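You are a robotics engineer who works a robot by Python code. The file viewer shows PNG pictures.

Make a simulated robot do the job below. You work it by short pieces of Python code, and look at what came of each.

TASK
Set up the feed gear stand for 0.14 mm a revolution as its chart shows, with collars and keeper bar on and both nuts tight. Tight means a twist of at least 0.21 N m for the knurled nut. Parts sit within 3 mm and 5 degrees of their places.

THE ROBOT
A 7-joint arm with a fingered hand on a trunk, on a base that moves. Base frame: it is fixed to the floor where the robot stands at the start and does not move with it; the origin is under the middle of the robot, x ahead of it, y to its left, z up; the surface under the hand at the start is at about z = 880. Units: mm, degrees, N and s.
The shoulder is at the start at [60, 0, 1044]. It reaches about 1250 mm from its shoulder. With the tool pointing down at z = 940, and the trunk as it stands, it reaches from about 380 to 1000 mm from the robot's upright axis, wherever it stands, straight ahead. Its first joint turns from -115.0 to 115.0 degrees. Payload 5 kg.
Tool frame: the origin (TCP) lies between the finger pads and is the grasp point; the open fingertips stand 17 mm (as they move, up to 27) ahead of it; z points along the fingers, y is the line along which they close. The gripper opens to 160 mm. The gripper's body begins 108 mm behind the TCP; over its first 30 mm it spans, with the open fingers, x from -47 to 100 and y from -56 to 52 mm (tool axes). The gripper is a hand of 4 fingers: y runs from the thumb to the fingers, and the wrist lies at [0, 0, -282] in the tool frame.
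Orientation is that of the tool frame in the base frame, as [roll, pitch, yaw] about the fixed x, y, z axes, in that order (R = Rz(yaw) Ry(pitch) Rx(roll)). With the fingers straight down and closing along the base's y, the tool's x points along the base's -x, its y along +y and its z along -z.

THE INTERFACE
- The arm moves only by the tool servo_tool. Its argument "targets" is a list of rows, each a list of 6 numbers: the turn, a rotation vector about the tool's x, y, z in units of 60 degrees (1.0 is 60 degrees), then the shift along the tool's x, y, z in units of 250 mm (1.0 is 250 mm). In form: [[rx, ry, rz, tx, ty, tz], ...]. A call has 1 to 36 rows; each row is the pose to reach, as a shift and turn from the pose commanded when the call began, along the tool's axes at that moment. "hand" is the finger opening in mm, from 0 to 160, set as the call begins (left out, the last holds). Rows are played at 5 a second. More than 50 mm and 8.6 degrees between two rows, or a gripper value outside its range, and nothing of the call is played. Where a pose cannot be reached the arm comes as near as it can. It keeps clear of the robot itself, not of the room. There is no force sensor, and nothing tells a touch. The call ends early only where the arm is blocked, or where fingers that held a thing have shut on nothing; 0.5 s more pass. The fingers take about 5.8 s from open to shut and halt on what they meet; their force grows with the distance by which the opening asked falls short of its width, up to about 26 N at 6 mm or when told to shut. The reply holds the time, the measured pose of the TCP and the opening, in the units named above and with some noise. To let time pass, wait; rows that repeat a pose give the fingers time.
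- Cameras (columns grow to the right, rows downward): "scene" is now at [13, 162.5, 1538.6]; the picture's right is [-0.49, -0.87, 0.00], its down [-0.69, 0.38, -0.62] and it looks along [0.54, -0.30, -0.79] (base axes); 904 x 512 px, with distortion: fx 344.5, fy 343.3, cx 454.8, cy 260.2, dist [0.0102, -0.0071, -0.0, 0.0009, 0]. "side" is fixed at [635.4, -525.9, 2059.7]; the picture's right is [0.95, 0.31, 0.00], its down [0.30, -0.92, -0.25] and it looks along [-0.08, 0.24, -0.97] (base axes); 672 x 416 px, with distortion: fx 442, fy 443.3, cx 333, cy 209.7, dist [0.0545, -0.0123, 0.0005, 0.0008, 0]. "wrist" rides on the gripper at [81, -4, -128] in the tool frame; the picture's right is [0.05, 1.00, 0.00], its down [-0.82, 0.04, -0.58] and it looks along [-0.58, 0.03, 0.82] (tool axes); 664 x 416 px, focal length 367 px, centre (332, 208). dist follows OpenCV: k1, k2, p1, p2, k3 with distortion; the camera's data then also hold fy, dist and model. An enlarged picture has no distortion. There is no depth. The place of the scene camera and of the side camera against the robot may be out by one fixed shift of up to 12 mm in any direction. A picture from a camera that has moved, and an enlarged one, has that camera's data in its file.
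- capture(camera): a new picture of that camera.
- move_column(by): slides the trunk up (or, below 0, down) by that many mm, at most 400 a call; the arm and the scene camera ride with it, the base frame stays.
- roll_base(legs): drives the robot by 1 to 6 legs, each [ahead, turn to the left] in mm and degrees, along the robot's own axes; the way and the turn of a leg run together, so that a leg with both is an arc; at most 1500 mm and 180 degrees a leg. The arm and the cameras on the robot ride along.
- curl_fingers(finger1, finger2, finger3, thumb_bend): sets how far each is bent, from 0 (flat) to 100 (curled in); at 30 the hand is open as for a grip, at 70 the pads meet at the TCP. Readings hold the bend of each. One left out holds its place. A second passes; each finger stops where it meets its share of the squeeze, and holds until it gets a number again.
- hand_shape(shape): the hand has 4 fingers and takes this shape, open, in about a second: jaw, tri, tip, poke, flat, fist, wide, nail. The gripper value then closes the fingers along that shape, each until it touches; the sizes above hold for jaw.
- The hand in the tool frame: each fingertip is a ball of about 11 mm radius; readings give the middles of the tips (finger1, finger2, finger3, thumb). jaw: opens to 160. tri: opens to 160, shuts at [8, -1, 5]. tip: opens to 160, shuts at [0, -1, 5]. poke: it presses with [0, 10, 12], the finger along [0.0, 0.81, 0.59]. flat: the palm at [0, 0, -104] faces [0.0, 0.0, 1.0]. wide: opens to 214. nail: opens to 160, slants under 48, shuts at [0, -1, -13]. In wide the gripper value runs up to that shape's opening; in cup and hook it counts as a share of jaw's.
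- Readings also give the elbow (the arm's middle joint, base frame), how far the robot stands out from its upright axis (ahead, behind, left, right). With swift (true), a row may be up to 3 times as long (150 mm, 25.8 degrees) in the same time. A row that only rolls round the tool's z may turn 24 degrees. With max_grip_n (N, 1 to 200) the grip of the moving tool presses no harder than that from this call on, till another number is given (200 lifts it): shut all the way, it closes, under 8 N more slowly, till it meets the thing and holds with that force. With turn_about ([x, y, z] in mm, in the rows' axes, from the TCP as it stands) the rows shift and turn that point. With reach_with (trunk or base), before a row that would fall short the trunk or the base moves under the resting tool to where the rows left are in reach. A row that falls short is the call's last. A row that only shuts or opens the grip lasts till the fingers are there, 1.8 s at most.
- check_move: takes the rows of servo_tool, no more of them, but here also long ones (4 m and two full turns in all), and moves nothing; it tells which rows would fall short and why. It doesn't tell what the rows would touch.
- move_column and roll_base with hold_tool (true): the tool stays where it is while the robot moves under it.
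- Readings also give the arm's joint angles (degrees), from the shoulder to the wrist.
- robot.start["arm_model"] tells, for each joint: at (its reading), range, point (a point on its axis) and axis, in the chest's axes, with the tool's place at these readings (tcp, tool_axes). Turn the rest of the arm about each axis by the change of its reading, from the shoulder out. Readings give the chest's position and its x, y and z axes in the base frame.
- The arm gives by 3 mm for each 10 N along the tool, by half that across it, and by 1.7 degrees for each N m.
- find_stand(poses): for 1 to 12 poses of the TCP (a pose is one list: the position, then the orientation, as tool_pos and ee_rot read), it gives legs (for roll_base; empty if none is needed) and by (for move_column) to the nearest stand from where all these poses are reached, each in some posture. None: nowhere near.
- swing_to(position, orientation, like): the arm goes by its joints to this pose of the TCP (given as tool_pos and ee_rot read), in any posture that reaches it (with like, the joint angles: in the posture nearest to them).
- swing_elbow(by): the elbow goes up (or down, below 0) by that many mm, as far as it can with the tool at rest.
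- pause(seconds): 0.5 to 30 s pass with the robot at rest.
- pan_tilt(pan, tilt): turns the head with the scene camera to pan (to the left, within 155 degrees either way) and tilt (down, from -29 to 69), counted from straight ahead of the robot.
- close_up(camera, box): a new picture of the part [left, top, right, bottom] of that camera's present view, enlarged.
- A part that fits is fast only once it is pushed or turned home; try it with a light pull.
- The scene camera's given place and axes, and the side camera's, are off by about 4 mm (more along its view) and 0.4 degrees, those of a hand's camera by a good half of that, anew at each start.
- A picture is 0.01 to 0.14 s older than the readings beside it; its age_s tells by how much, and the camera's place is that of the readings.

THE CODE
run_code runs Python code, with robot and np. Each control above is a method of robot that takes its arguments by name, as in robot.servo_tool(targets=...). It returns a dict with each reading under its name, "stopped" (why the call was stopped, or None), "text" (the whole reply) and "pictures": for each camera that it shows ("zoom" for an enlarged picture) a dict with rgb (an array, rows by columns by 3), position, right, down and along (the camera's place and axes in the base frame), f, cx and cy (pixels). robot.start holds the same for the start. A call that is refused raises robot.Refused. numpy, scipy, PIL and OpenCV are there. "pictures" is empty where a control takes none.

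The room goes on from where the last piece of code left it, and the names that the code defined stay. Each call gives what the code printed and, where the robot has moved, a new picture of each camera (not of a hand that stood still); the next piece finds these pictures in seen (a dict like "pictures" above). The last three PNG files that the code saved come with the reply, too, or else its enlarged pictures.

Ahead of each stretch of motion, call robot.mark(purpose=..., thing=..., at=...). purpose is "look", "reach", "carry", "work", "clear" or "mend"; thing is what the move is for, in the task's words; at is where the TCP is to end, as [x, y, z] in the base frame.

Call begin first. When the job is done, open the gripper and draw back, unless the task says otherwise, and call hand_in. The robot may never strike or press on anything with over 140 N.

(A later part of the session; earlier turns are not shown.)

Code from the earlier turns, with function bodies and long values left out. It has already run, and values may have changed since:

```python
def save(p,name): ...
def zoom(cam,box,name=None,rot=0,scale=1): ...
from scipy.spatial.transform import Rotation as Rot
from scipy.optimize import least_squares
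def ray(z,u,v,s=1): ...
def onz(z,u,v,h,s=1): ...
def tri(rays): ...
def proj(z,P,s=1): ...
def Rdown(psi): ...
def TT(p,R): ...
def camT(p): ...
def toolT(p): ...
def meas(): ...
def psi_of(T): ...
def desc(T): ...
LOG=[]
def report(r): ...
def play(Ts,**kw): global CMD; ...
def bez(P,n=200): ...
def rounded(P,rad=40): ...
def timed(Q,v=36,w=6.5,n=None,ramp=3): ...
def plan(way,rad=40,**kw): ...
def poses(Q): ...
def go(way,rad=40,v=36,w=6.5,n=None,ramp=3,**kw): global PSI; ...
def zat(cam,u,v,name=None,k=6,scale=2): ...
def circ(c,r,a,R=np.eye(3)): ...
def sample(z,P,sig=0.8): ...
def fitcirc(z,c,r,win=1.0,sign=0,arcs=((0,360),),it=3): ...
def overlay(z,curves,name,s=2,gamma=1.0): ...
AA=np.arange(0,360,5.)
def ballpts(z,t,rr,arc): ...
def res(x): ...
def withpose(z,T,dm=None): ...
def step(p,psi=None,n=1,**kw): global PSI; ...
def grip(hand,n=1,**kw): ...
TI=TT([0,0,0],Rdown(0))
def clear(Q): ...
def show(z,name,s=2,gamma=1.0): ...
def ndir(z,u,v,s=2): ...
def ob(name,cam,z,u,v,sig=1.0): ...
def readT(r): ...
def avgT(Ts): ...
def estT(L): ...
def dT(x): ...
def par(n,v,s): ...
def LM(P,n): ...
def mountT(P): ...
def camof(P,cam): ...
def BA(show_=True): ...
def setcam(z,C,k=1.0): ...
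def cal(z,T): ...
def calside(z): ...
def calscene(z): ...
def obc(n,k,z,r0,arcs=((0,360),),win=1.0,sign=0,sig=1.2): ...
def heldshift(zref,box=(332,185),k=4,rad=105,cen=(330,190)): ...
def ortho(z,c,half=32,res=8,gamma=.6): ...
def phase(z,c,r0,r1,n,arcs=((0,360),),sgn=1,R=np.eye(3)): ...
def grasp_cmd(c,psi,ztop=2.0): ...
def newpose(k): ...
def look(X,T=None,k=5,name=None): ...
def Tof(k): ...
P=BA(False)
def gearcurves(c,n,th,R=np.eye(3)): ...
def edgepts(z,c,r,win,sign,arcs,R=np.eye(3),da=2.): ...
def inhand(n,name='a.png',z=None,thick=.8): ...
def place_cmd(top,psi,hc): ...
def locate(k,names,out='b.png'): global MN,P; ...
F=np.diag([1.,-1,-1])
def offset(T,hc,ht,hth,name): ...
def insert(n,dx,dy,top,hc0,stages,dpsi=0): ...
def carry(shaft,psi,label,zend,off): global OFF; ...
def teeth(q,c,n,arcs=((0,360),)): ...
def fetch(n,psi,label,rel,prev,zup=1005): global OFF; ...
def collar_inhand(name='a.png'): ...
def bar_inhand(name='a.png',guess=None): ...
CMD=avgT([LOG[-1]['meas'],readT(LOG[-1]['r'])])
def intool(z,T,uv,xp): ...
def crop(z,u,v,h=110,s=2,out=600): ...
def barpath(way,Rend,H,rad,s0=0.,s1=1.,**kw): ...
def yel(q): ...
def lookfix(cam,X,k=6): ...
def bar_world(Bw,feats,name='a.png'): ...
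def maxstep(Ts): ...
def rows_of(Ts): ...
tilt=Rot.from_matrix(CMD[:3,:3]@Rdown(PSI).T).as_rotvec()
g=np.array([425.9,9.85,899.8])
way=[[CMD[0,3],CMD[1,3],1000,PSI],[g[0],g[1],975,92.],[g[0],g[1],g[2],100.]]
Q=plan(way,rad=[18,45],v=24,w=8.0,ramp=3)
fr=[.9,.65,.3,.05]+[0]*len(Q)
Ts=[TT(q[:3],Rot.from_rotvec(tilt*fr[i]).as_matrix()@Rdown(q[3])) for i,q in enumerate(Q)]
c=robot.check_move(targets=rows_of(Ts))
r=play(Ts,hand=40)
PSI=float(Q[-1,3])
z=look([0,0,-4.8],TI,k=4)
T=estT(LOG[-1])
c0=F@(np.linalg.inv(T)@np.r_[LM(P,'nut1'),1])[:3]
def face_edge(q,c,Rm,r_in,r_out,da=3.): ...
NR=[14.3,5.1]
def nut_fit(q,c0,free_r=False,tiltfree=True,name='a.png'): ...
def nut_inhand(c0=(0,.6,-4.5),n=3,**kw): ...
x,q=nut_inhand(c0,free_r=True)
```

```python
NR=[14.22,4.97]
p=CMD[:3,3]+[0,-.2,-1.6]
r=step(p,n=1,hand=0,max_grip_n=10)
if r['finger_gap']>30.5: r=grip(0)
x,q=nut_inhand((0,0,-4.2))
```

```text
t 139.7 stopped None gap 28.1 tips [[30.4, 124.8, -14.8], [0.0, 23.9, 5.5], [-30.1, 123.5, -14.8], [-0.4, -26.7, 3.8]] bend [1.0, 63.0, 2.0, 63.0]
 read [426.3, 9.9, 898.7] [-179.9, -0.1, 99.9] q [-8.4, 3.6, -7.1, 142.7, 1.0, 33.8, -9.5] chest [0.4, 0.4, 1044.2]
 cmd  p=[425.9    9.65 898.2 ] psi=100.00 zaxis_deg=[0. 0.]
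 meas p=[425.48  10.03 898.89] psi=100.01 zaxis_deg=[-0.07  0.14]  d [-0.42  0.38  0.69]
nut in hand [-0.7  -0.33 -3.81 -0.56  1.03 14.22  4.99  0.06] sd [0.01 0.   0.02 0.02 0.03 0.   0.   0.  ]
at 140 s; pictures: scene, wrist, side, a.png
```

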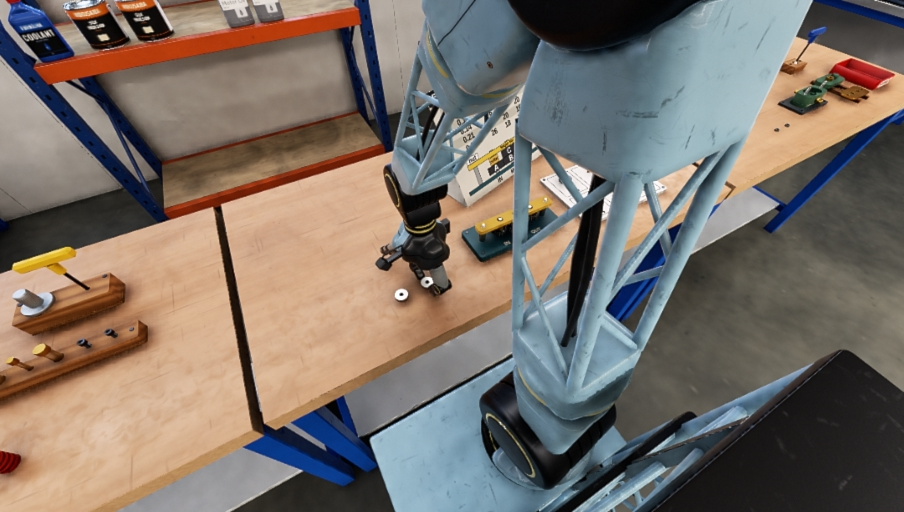

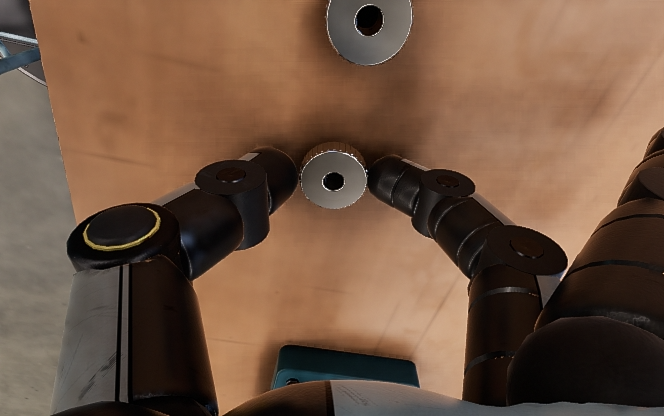

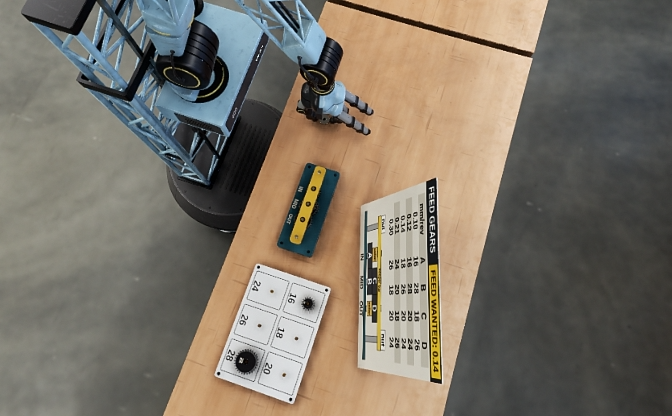

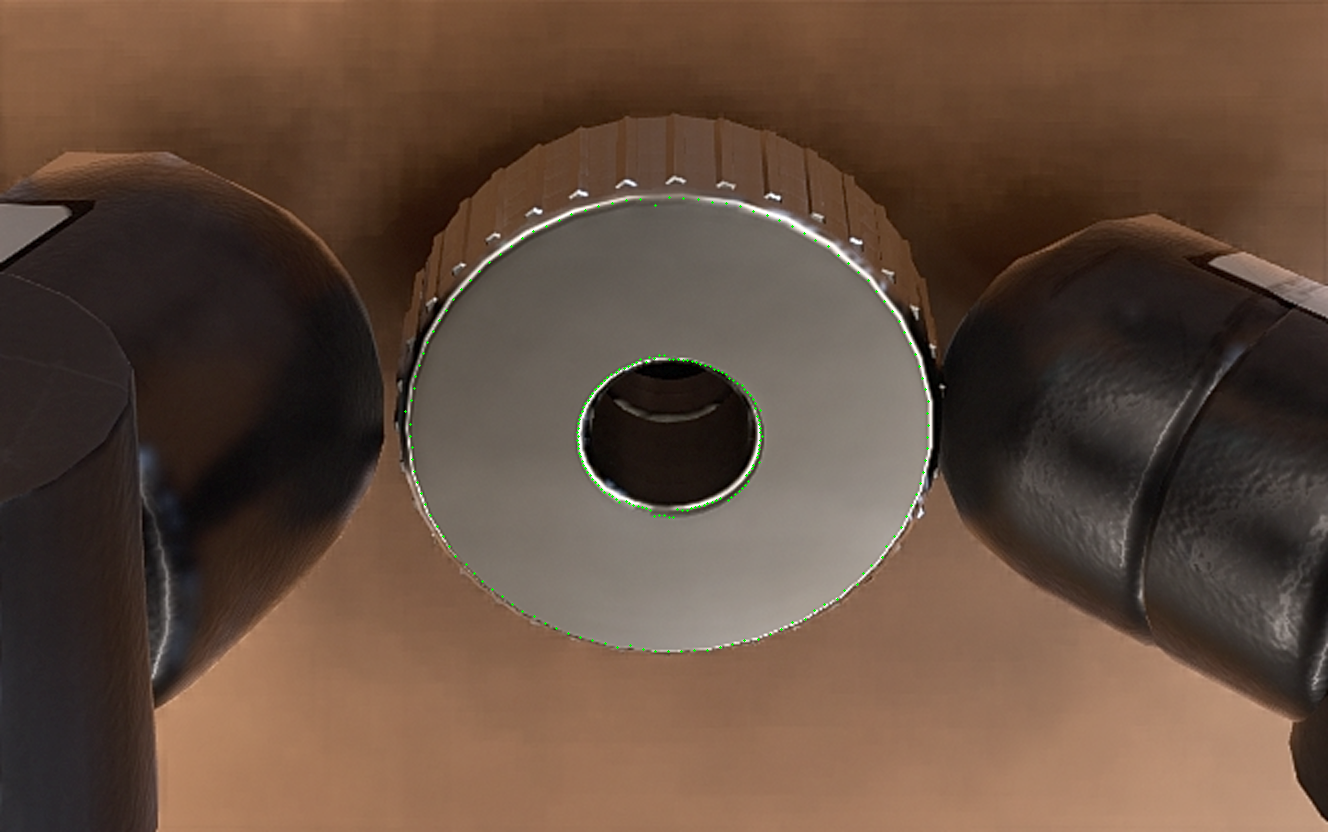

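```python
x,q=nut_inhand((0,0,-4.0))
rr=robot.capture(camera='wrist'); print(rr['text'])
P1=LM(P,'P1t'); P2=LM(P,'P2t'); print(P1,P2)
for psi in (222,228,234,240):
    way=[[CMD[0,3],CMD[1,3],960,PSI+8],[P1[0],P1[1],1010,psi-8],[P1[0]-.4,P1[1]+.3,976,psi]]
    Q=plan(way,rad=[40,25],v=24,w=8.0,ramp=3)
    c=robot.check_move(targets=rows_of(poses(Q))); print(psi,len(Q),maxstep(poses(Q)),clear(Q),c['text'])
```

```text
nut in hand [-0.71 -0.33 -3.82 -0.55  1.04 14.22  4.99  0.05] sd [0.01 0.   0.02 0.01 0.03 0.   0.01 0.  ]
taken
[ 471.49 -164.1   953.54] [ 471.59 -348.14  953.54]
222 19 8.139342626131983 71.98828018242165 every row is in reach
fingertips at the last pose, as now bent (base frame): [[365.0, -91.0, 991.0], [455.0, -146.0, 970.0], [410.0, -52.0, 990.0], [489.0, -184.0, 972.0]]
228 20 8.00512563868087 70.17162804454166 every row is in reach
fingertips at the last pose, as now bent (base frame): [[358.0, -103.0, 991.0], [453.0, -148.0, 970.0], [399.0, -59.0, 990.0], [491.0, -182.0, 972.0]]
234 20 8.349874216033838 70.98037253098134 every row is in reach
fingertips at the last pose, as now bent (base frame): [[352.0, -115.0, 991.0], [452.0, -150.0, 970.0], [388.0, -67.0, 990.0], [493.0, -180.0, 972.0]]
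240 21 8.213095740180286 74.15636523320113 every row is in reach
fingertips at the last pose, as now bent (base frame): [[348.0, -127.0, 991.0], [450.0, -152.0, 970.0], [379.0, -76.0, 990.0], [494.0, -177.0, 972.0]]
at 140 s; pictures: scene, wrist, side, a.png
```

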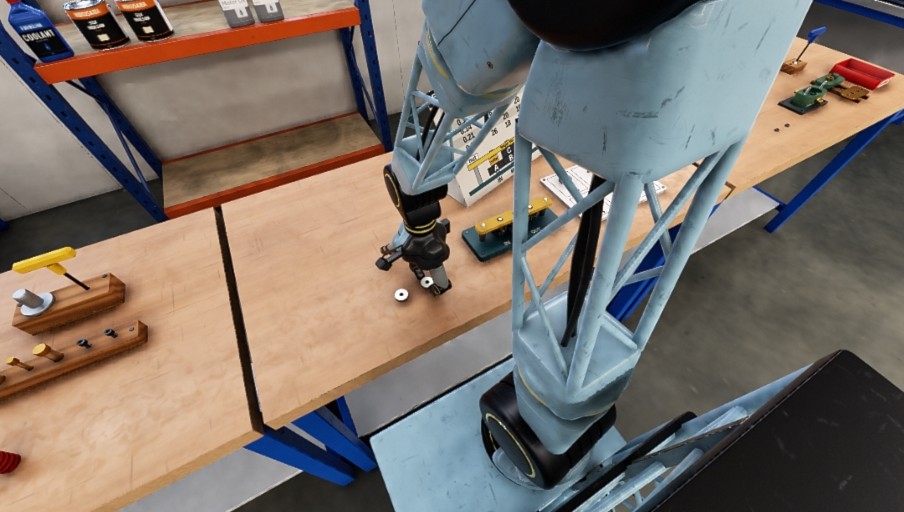

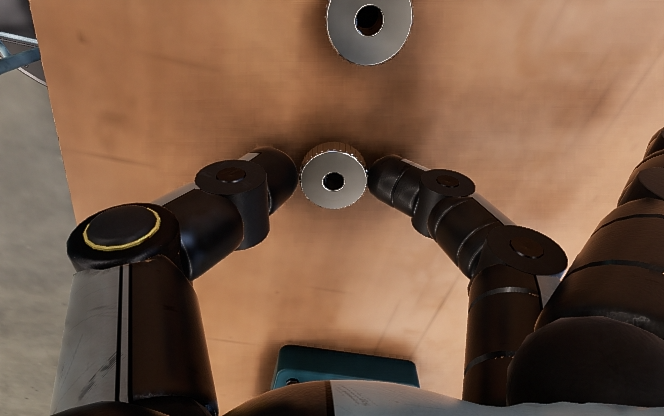

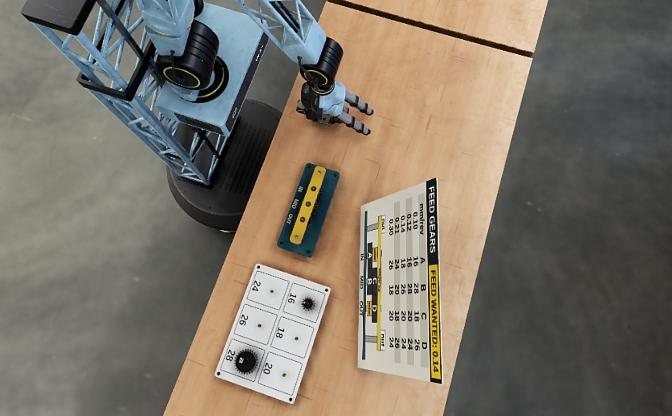

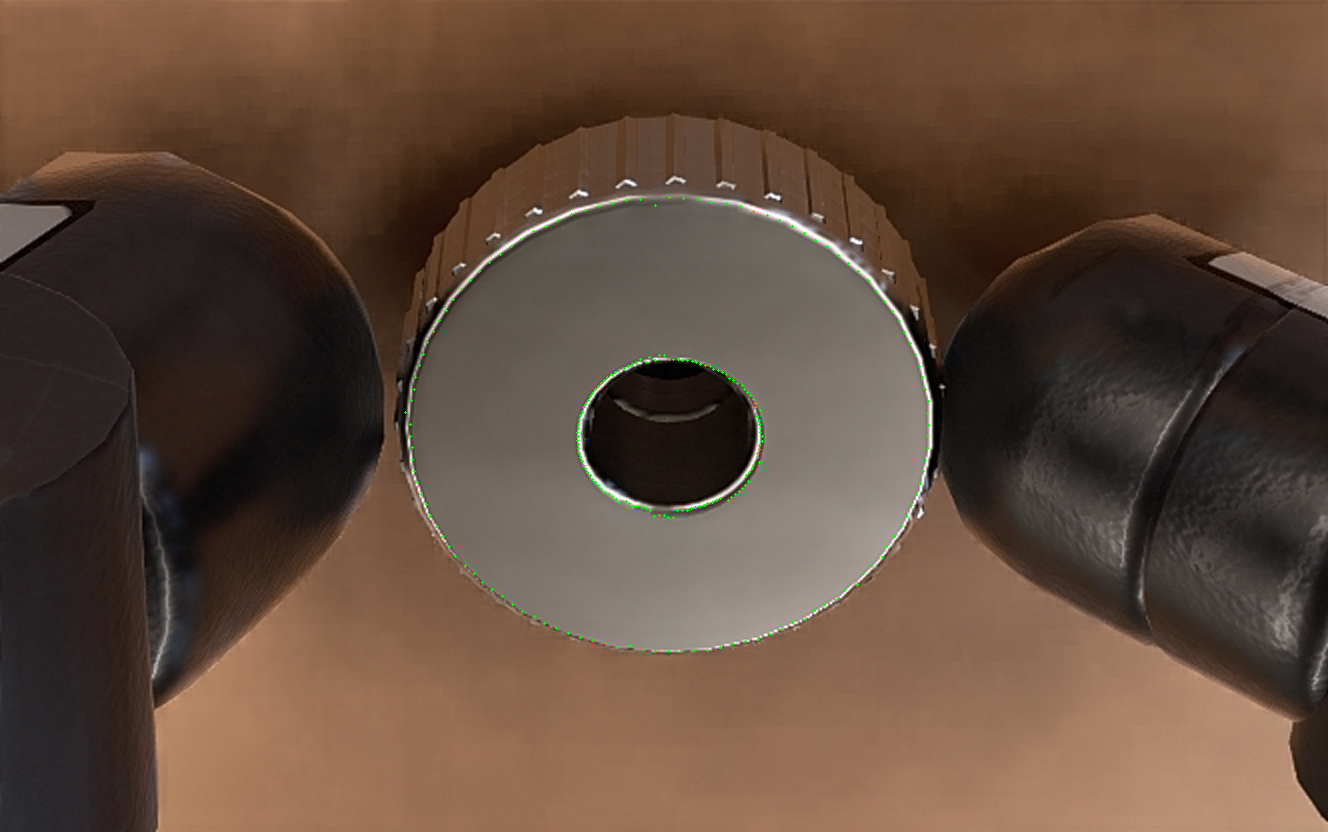

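```python
psi=226.
nh=np.array([-.7,0.,0]); e=Rot.from_euler('z',psi,degrees=True).apply(nh)
end=np.array([P1[0]-.4-e[0],P1[1]+.3-e[1],976.5])
way=[[CMD[0,3],CMD[1,3],965,PSI+4],[end[0],end[1],1008,psi-8],[*end,psi]]
robot.mark(purpose='carry',thing='knurled nut',at=[float(v) for v in end])
r=go(way,rad=[40,22],v=22,w=8.0,ramp=4)
x,q=nut_inhand((0,0,-4.0))
```

```text
t 144.4 stopped None gap 26.0 tips [[29.6, 101.0, 3.6], [0.7, 22.0, 6.0], [-29.6, 101.9, 1.6], [-0.3, -25.4, 4.1]] bend [19.0, 64.0, 19.0, 63.0]
 read [470.7, -164.4, 977.6] [-180.0, 0.0, -133.9] q [1.5, 3.9, -21.1, 129.2, 1.9, 47.3, -160.0] chest [0.3, 0.4, 1044.2]
 cmd  p=[ 470.6 -164.3  976.5] psi=-134.00 zaxis_deg=[0. 0.]
 meas p=[ 470.55 -165.09  977.48] psi=-133.85 zaxis_deg=[-0.04  0.01]  d [-0.05 -0.79  0.98]
nut in hand [-0.85  0.21 -3.15  0.22 -0.64 14.22  5.01  0.04] sd [0.02 0.   0.03 0.01 0.04 0.   0.   0.  ]
at 144 s; pictures: scene, wrist, side, a.png
```

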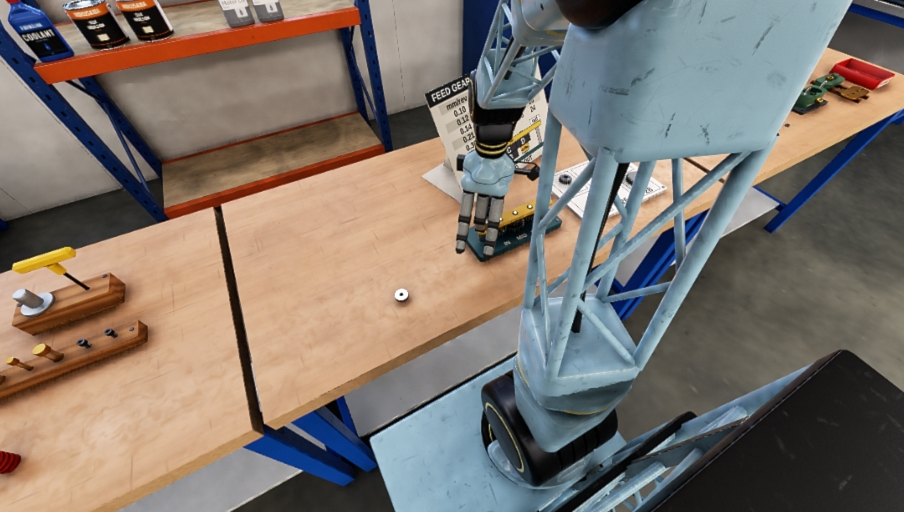

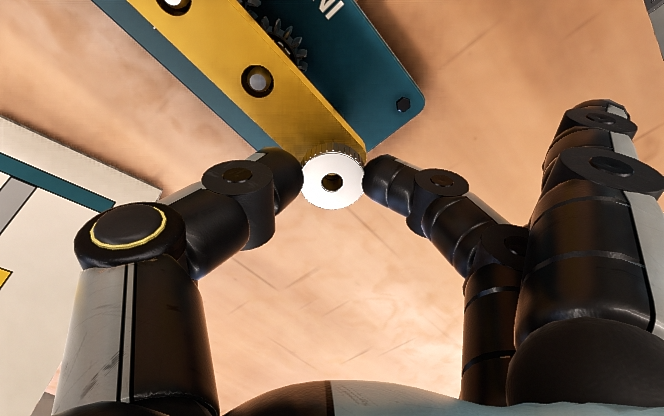

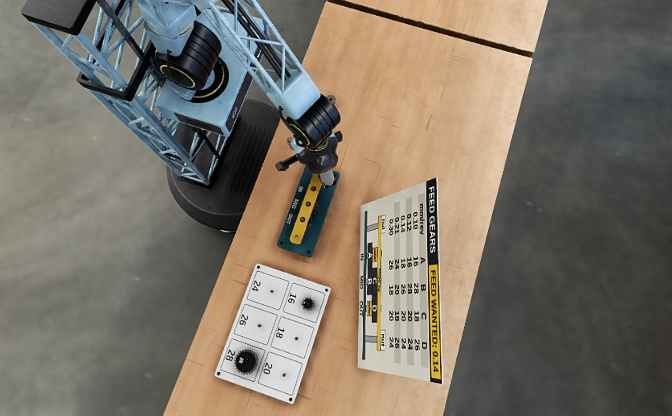

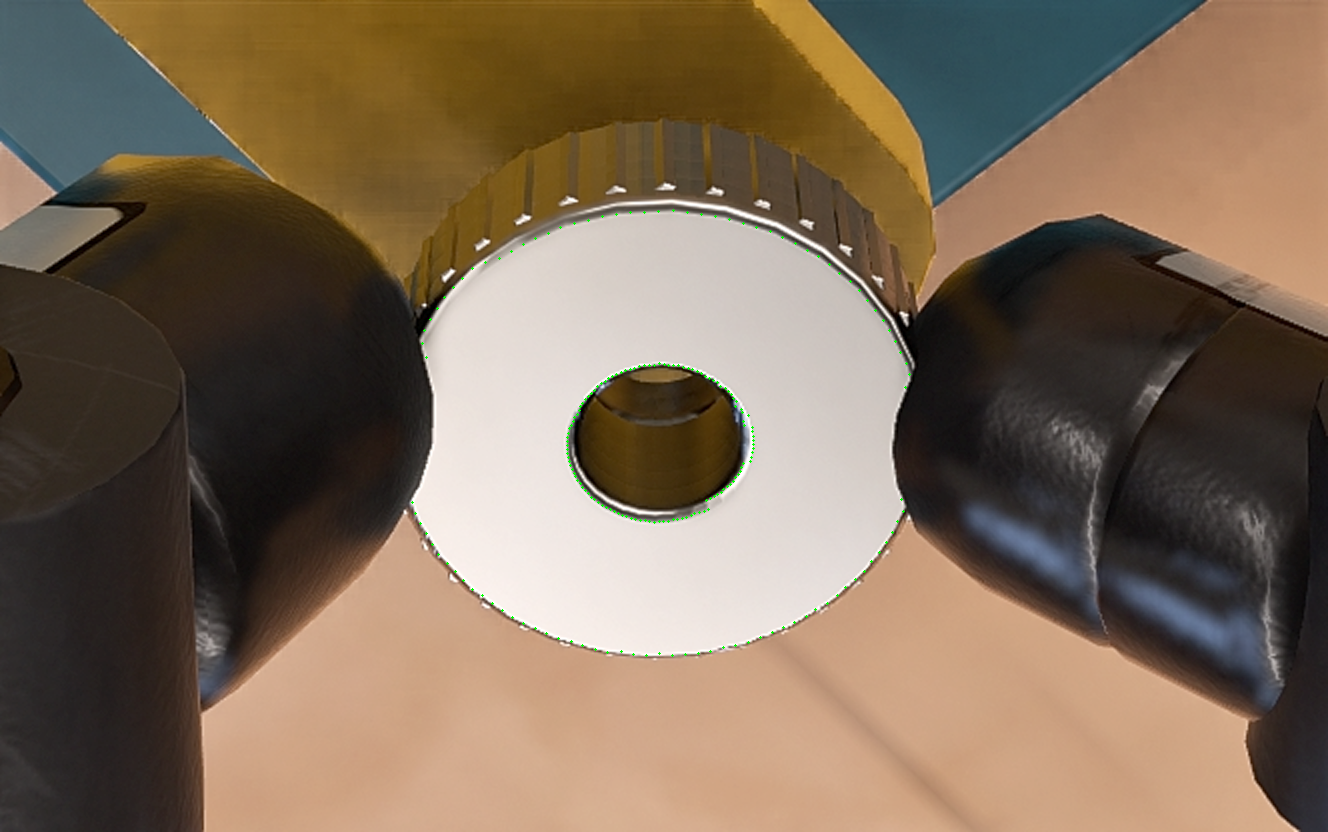

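```python
xn=x.copy()
T=locate(22,['INt'])
nb=T@np.r_[F@(xn[:3]+[0,0,-15]),1]; print('nut bottom',nb[:3],' minus stud',nb[:3]-LM(P,'P1t'))
z=zat('wrist',300,100,k=2); q=cal(z,T)
L=np.linspace(-108,108,150); C=np.array([471.55,-256.1,946.6])
overlay(q,[circ(LM(P,n),3.5+0*AA[::3],AA[::3]) for n in('INt','MIDt')]+[circ(LM(P,'P1t'),3+0*AA[::3],AA[::3])]+[LM(P,n) for n in('b00','b01','b10','b11')]+[C+np.stack([0*L+w,L,0*L],1) for w in(-15,15)],'a.png',gamma=.7)
```

```text
INt [ 0.83 -0.56] 3.543 0.01 True
worst [(('g20', ('scene', 0)), np.float64(1.3)), (('h3', ('scene', 7)), np.float64(1.1)), (('b01', 'side'), np.float64(1.0)), (('b01', ('scene', 1)), np.float64(1.0)), (('OUTf', ('scene', 7)), np.float64(0.9))]
mount [ 1.22 -0.81 -6.73 -0.14  0.22  0.    0.  ] stand [ 471.64 -256.18    0.03] [903.31] [948.53]
tool p=[ 470.01 -164.18  977.03] psi=-133.94 zaxis_deg=[-0.02  0.02]  minus cmd [-0.59  0.12  0.53]
nut bottom [ 470.75 -163.7   958.88]  minus stud [-0.84  0.46  5.37]
at 144 s; pictures: b.png, a.png
```

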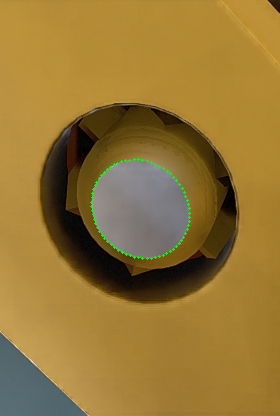

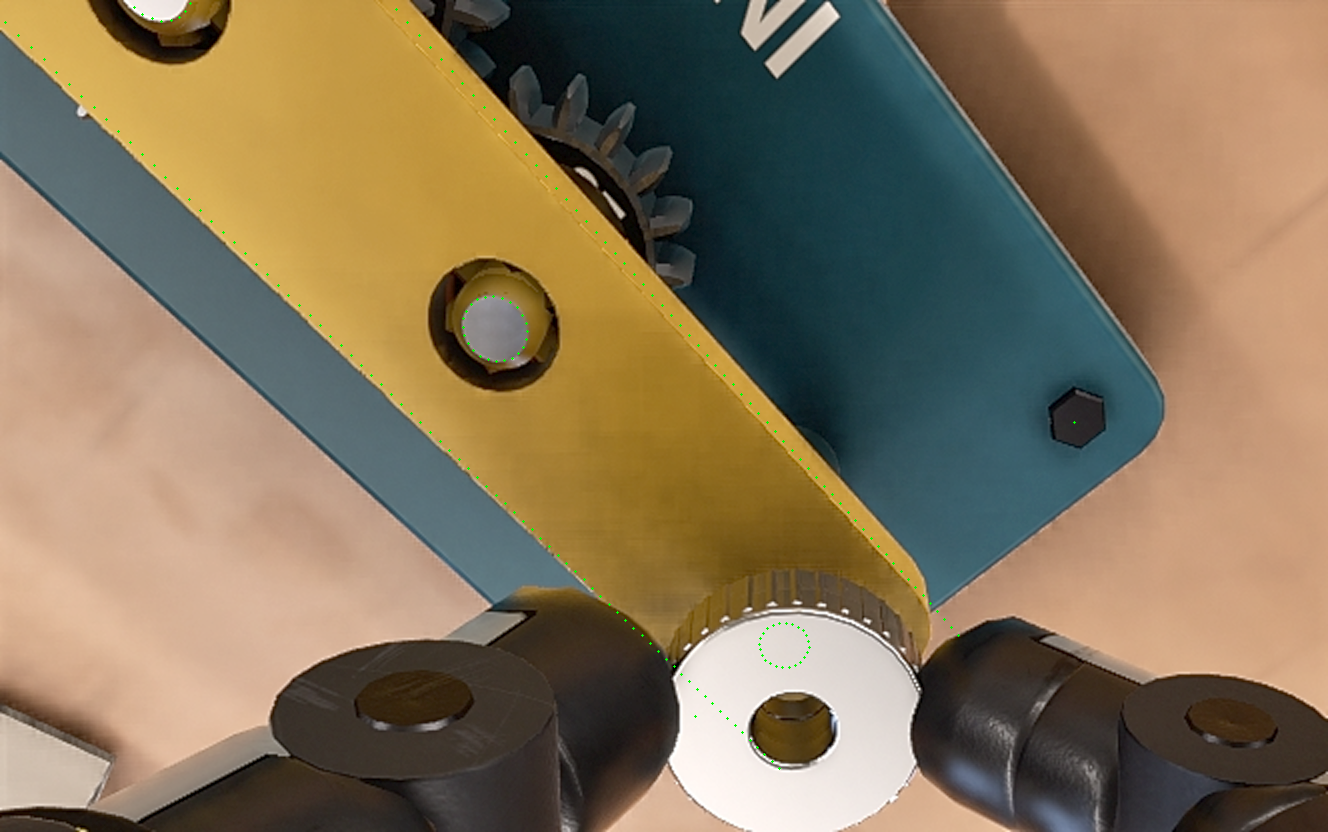

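```python
p=CMD[:3,3]+[.8,-.45,0]
robot.mark(purpose='carry',thing='knurled nut',at=[float(p[0]),float(p[1]),968.6])
Ts=poses([[p[0],p[1],zz,PSI] for zz in (974.5,972.,970.,968.6)])
r=play(Ts)
x,q=nut_inhand(xn[:3])
T=locate(23,['INt'])
nb=T@np.r_[F@(x[:3]+[0,0,-15]),1]; print('nut bottom',nb[:3],' minus stud',nb[:3]-LM(P,'P1t'))
```

```text
t 145.5 stopped None gap 25.6 tips [[29.6, 101.0, 3.6], [-0.1, 23.1, 5.9], [-29.6, 101.9, 1.6], [-0.3, -25.4, 4.1]] bend [19.0, 64.0, 19.0, 63.0]
 read [470.4, -166.3, 970.8] [179.9, 0.0, -133.9] q [1.7, 4.6, -21.1, 129.4, 2.3, 46.4, -160.4] chest [-1.2, -0.2, 1043.8]
 cmd  p=[ 471.4  -164.75  968.6 ] psi=-134.00 zaxis_deg=[0. 0.]
 meas p=[ 471.07 -165.71  969.97] psi=-133.90 zaxis_deg=[-0.05  0.11]  d [-0.34 -0.96  1.37]
nut in hand [-0.04 -0.22 -2.6  -0.15 -0.65 14.22  5.02  0.04] sd [0.01 0.   0.01 0.01 0.01 0.   0.   0.  ]
INt [-0.53 -0.87] 3.514 0.011 True
worst [(('g20', ('scene', 0)), np.float64(1.3)), (('h3', ('scene', 7)), np.float64(1.1)), (('b01', 'side'), np.float64(1.0)), (('b01', ('scene', 1)), np.float64(1.0)), (('INf', 'side'), np.float64(1.0))]
mount [ 1.08 -0.8  -6.62 -0.14  0.22  0.01  0.  ] stand [ 471.61 -256.32    0.02] [903.16] [948.4]
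tool p=[ 471.29 -164.97  969.97] psi=-133.92 zaxis_deg=[-0.04  0.06]  minus cmd [-0.11 -0.22  1.37]
nut bottom [ 471.15 -164.78  952.37]  minus stud [-0.42 -0.49 -1.  ]
at 145 s; pictures: scene, wrist, side, a.png, b.png
```

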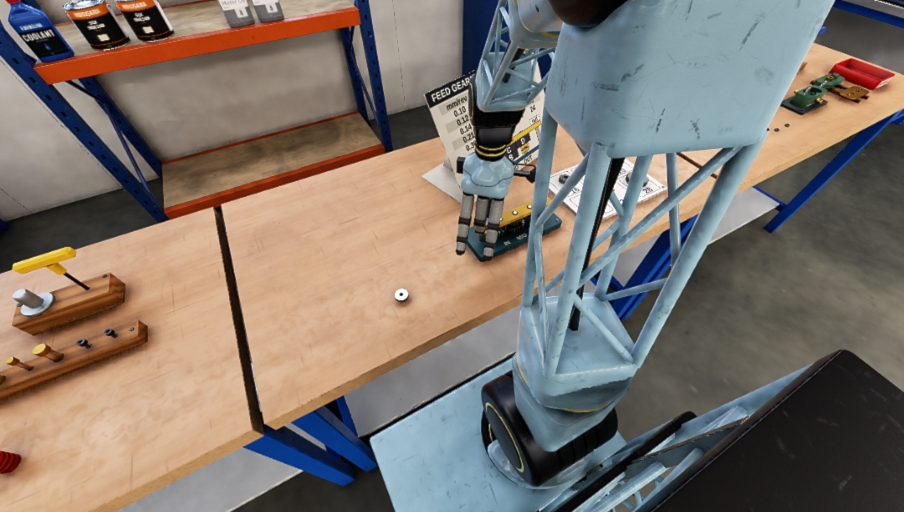

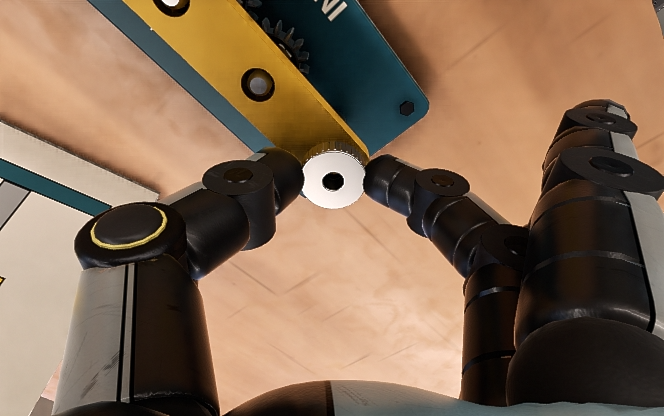

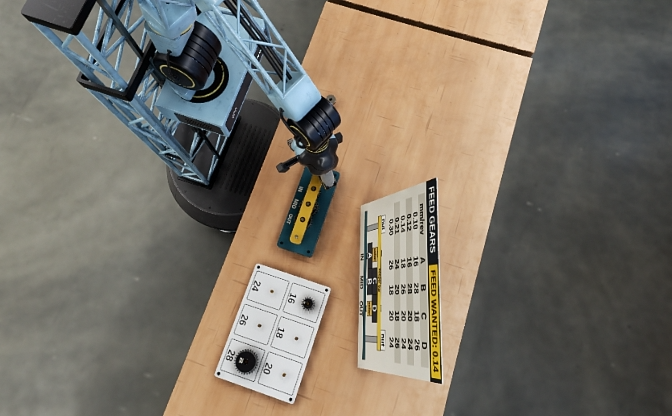

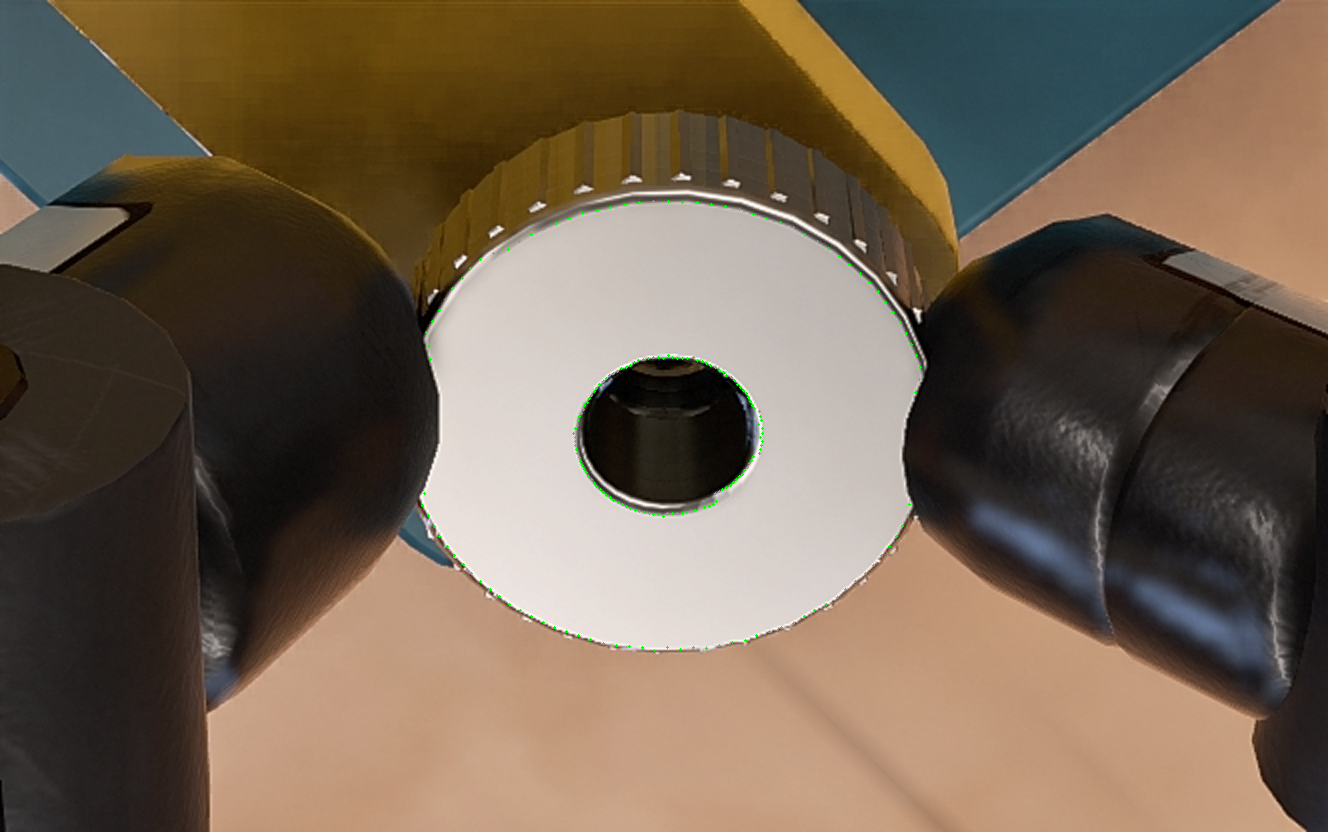

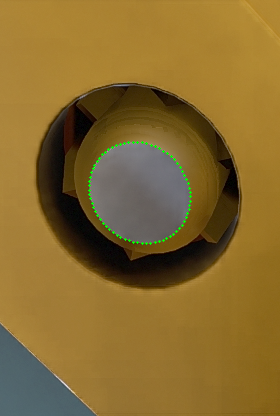

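```python
def spinQ(p,psi,wmax=23.5,r0=2,r1=2):
    a=np.r_[CMD[:3,3],PSI]; b=np.r_[p,psi]
    for N in range(2,37):
        k=np.arange(N)+.5; sp=np.minimum(1,np.minimum(k/r0,(N-k)/r1))
        if abs(psi-PSI)*sp.max()/sp.sum()<=wmax: break
    u=np.cumsum(sp)/sp.sum(); return a+(b-a)*u[:,None]
def spin(p,psi,wmax=23.5,r0=2,r1=2,**kw):
    global PSI
    Q=spinQ(p,psi,wmax,r0,r1); Ts=poses(Q)
    c=robot.check_move(targets=rows_of(Ts)); assert 'every row is in reach' in c['text'], c['text']
    r=play(Ts,**kw); PSI=float(psi); return r
def nut_world(c0=(0,0,-3)):
    x,q=nut_inhand(c0); L=LOG[-1]; T=avgT([L['meas'],readT(L['r'])]); w=(T@np.r_[F@x[:3],1])[:3]; print('nut top',w.round(2)); return x,w
p=np.array([471.35,-164.55,967.5])
robot.mark(purpose='work',thing='knurled nut',at=[float(v) for v in p])
r=spin(p,-102.,wmax=22,r0=3)
x,w=nut_world()
```

```text
t 149.8 stopped None gap 25.8 tips [[29.6, 101.0, 3.6], [-0.1, 23.1, 5.9], [-29.6, 101.9, 1.6], [-0.3, -25.4, 4.1]] bend [19.0, 64.0, 19.0, 63.0]
 read [470.8, -164.3, 969.8] [-179.9, -0.2, -102.4] q [-27.6, 6.8, -52.1, 129.6, 7.3, 46.3, 163.1] chest [-1.1, -0.3, 1043.9]
 cmd  p=[ 471.35 -164.55  967.5 ] psi=-102.00 zaxis_deg=[0. 0.]
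 meas p=[ 471.94 -165.6   969.93] psi=-102.36 zaxis_deg=[ 0.   -0.12]  d [ 0.59 -1.05  2.43]
nut in hand [ 0.34 -0.36 -2.37  0.1   0.11 14.22  4.98  0.05] sd [0.01 0.   0.01 0.   0.03 0.   0.   0.  ]
nut top [ 470.94 -165.21  967.5 ]
at 150 s; pictures: scene, wrist, side, a.png
```

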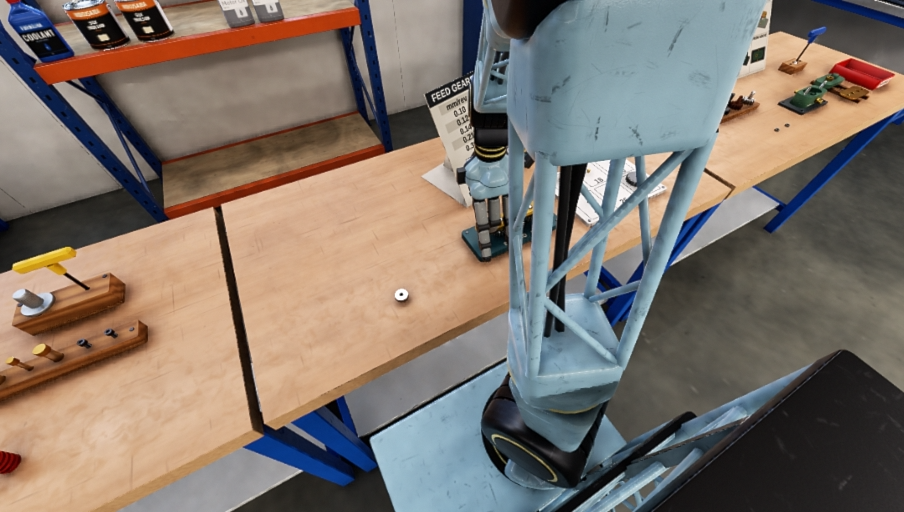

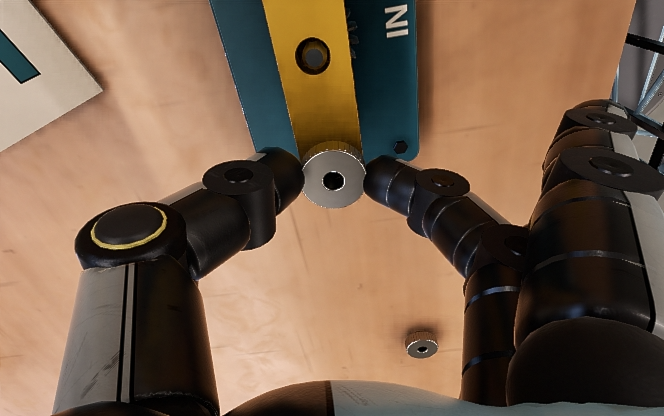

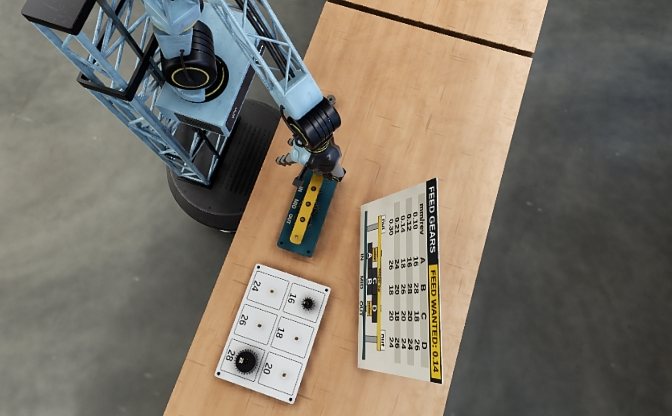

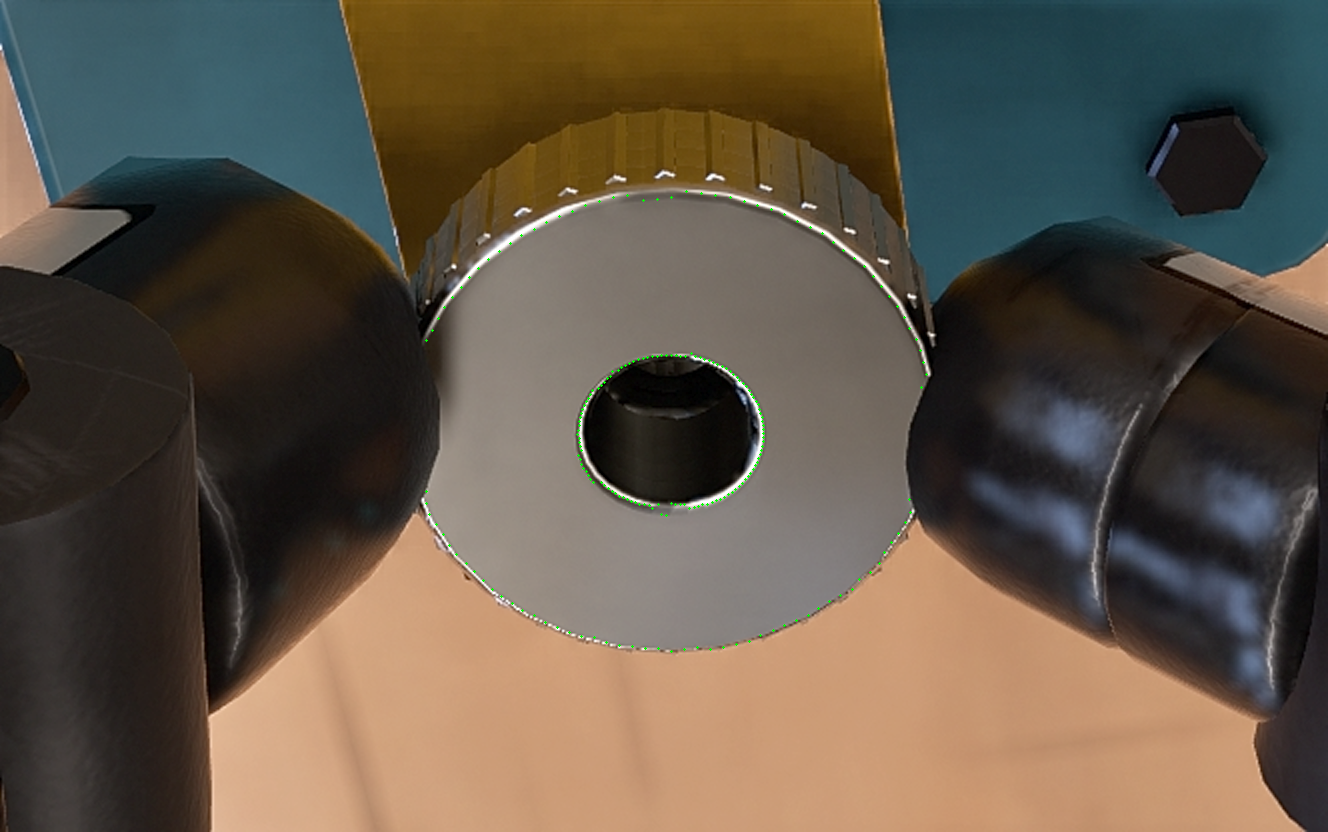

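```python
ims=[]
for i in range(6):
    z=look(x[:3],TI,k=12); ims.append(z['rgb'].astype(float))
z=dict(z); z['rgb']=np.mean(ims,0).astype(np.uint8); q=cal(z,TI)
overlay(q,[circ(x[:3]+[0,0,-14],3+0*AA[::4],AA[::4])],'a.png',gamma=.5)
T=locate(24,['INt'])
nb=T@np.r_[F@(x[:3]+[0,0,-15]),1]; print('nut bottom',nb[:3],' minus stud',nb[:3]-LM(P,'P1t'))
zs=lookfix('scene',[471.5,-164,958],k=10); show(zs,'c.png',gamma=.7)
```

```text
INt [-0.52 -0.08] 3.522 0.01 True
worst [(('g20', ('scene', 0)), np.float64(1.3)), (('h3', ('scene', 7)), np.float64(1.1)), (('b01', 'side'), np.float64(1.0)), (('b01', ('scene', 1)), np.float64(1.0)), (('INf', 'side'), np.float64(1.0))]
mount [ 1.06 -0.84 -6.61 -0.14  0.22  0.01  0.  ] stand [ 471.57 -256.34    0.02] [903.15] [948.39]
tool p=[ 471.78 -164.77  969.12] psi=-102.24 zaxis_deg=[ 0.02 -0.11]  minus cmd [ 0.43 -0.22  1.62]
nut bottom [ 471.36 -165.06  951.75]  minus stud [-0.17 -0.76 -1.61]
at 150 s; pictures: a.png, b.png, c.png
```

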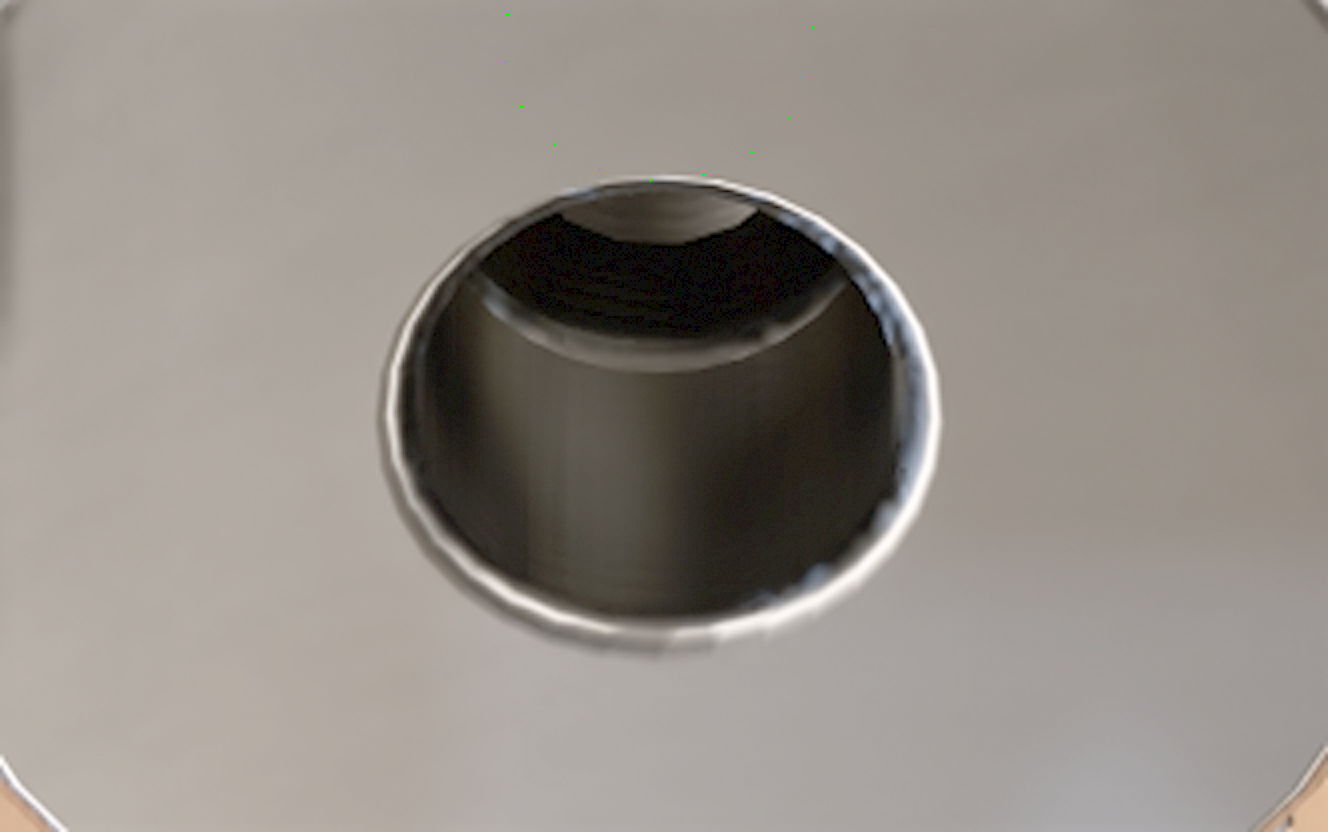

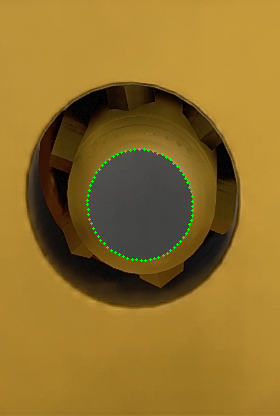

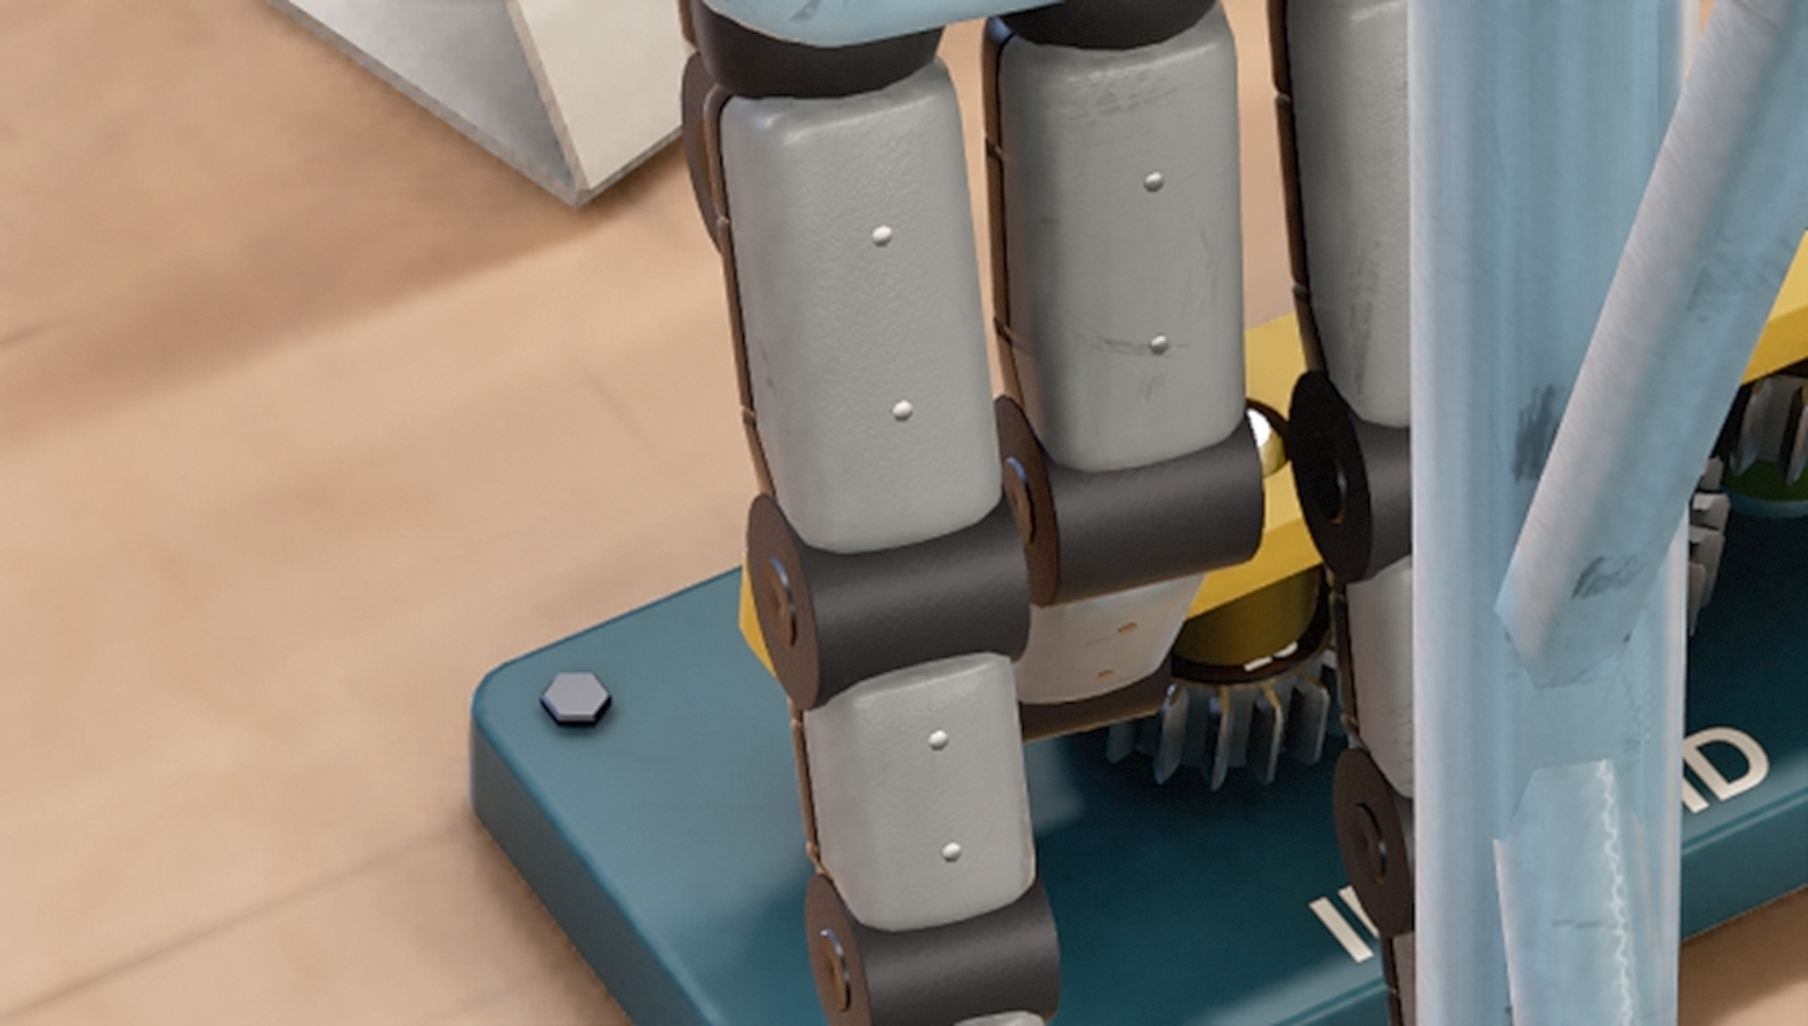

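```python
o=np.array(q['position']); print(o,x)
for nm,pts in dict(lens=[(562,213),(600,237),(660,246),(715,236),(760,209)],ring_lo=[(470,280),(530,338),(660,372),(790,332),(850,282)],ring_hi=[(485,275),(540,315),(660,340),(770,320),(835,275)]).items():
    for h in (8,10,11.5,13,15):
        X=np.array([onz(q,u,v,x[2]-h,2) for u,v in pts])-x[:3]
        print(nm,h,np.linalg.norm(X[:,:2],axis=1).round(2))
z2=look(LM(P,'nut2'),k=12); show(z2,'b.png',gamma=.6)
z3=lookfix('scene',LM(P,'nut2'),k=20); show(z3,'c.png',gamma=.6)
z4=lookfix('side',[471.5,-164,960],k=12); show(z4,'a.png',gamma=.6)
```

```text
[ 82.08   4.8  134.62] [ 0.34 -0.36 -2.37  0.1   0.11]
lens 8 [1.89 1.43 1.04 1.32 1.89]
lens 10 [2.38 2.3  2.19 2.23 2.36]
lens 11.5 [2.98 3.07 3.05 3.02 2.95]
lens 13 [3.69 3.88 3.9  3.84 3.65]
lens 15 [4.7  4.98 5.05 4.95 4.67]
ring_lo 8 [4.02 3.93 3.8  3.82 4.03]
ring_lo 10 [4.68 4.91 4.98 4.8  4.72]
ring_lo 11.5 [5.28 5.69 5.87 5.59 5.34]
ring_lo 13 [5.95 6.49 6.76 6.39 6.02]
ring_lo 15 [6.92 7.59 7.94 7.5  7.  ]
ring_hi 8 [3.72 3.42 3.1  3.38 3.7 ]
ring_hi 10 [4.39 4.37 4.27 4.38 4.39]
ring_hi 11.5 [5.   5.14 5.15 5.17 5.03]
ring_hi 13 [5.68 5.93 6.03 5.99 5.72]
ring_hi 15 [6.66 7.03 7.2  7.1  6.71]
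at 150 s; pictures: b.png, c.png, a.png
```

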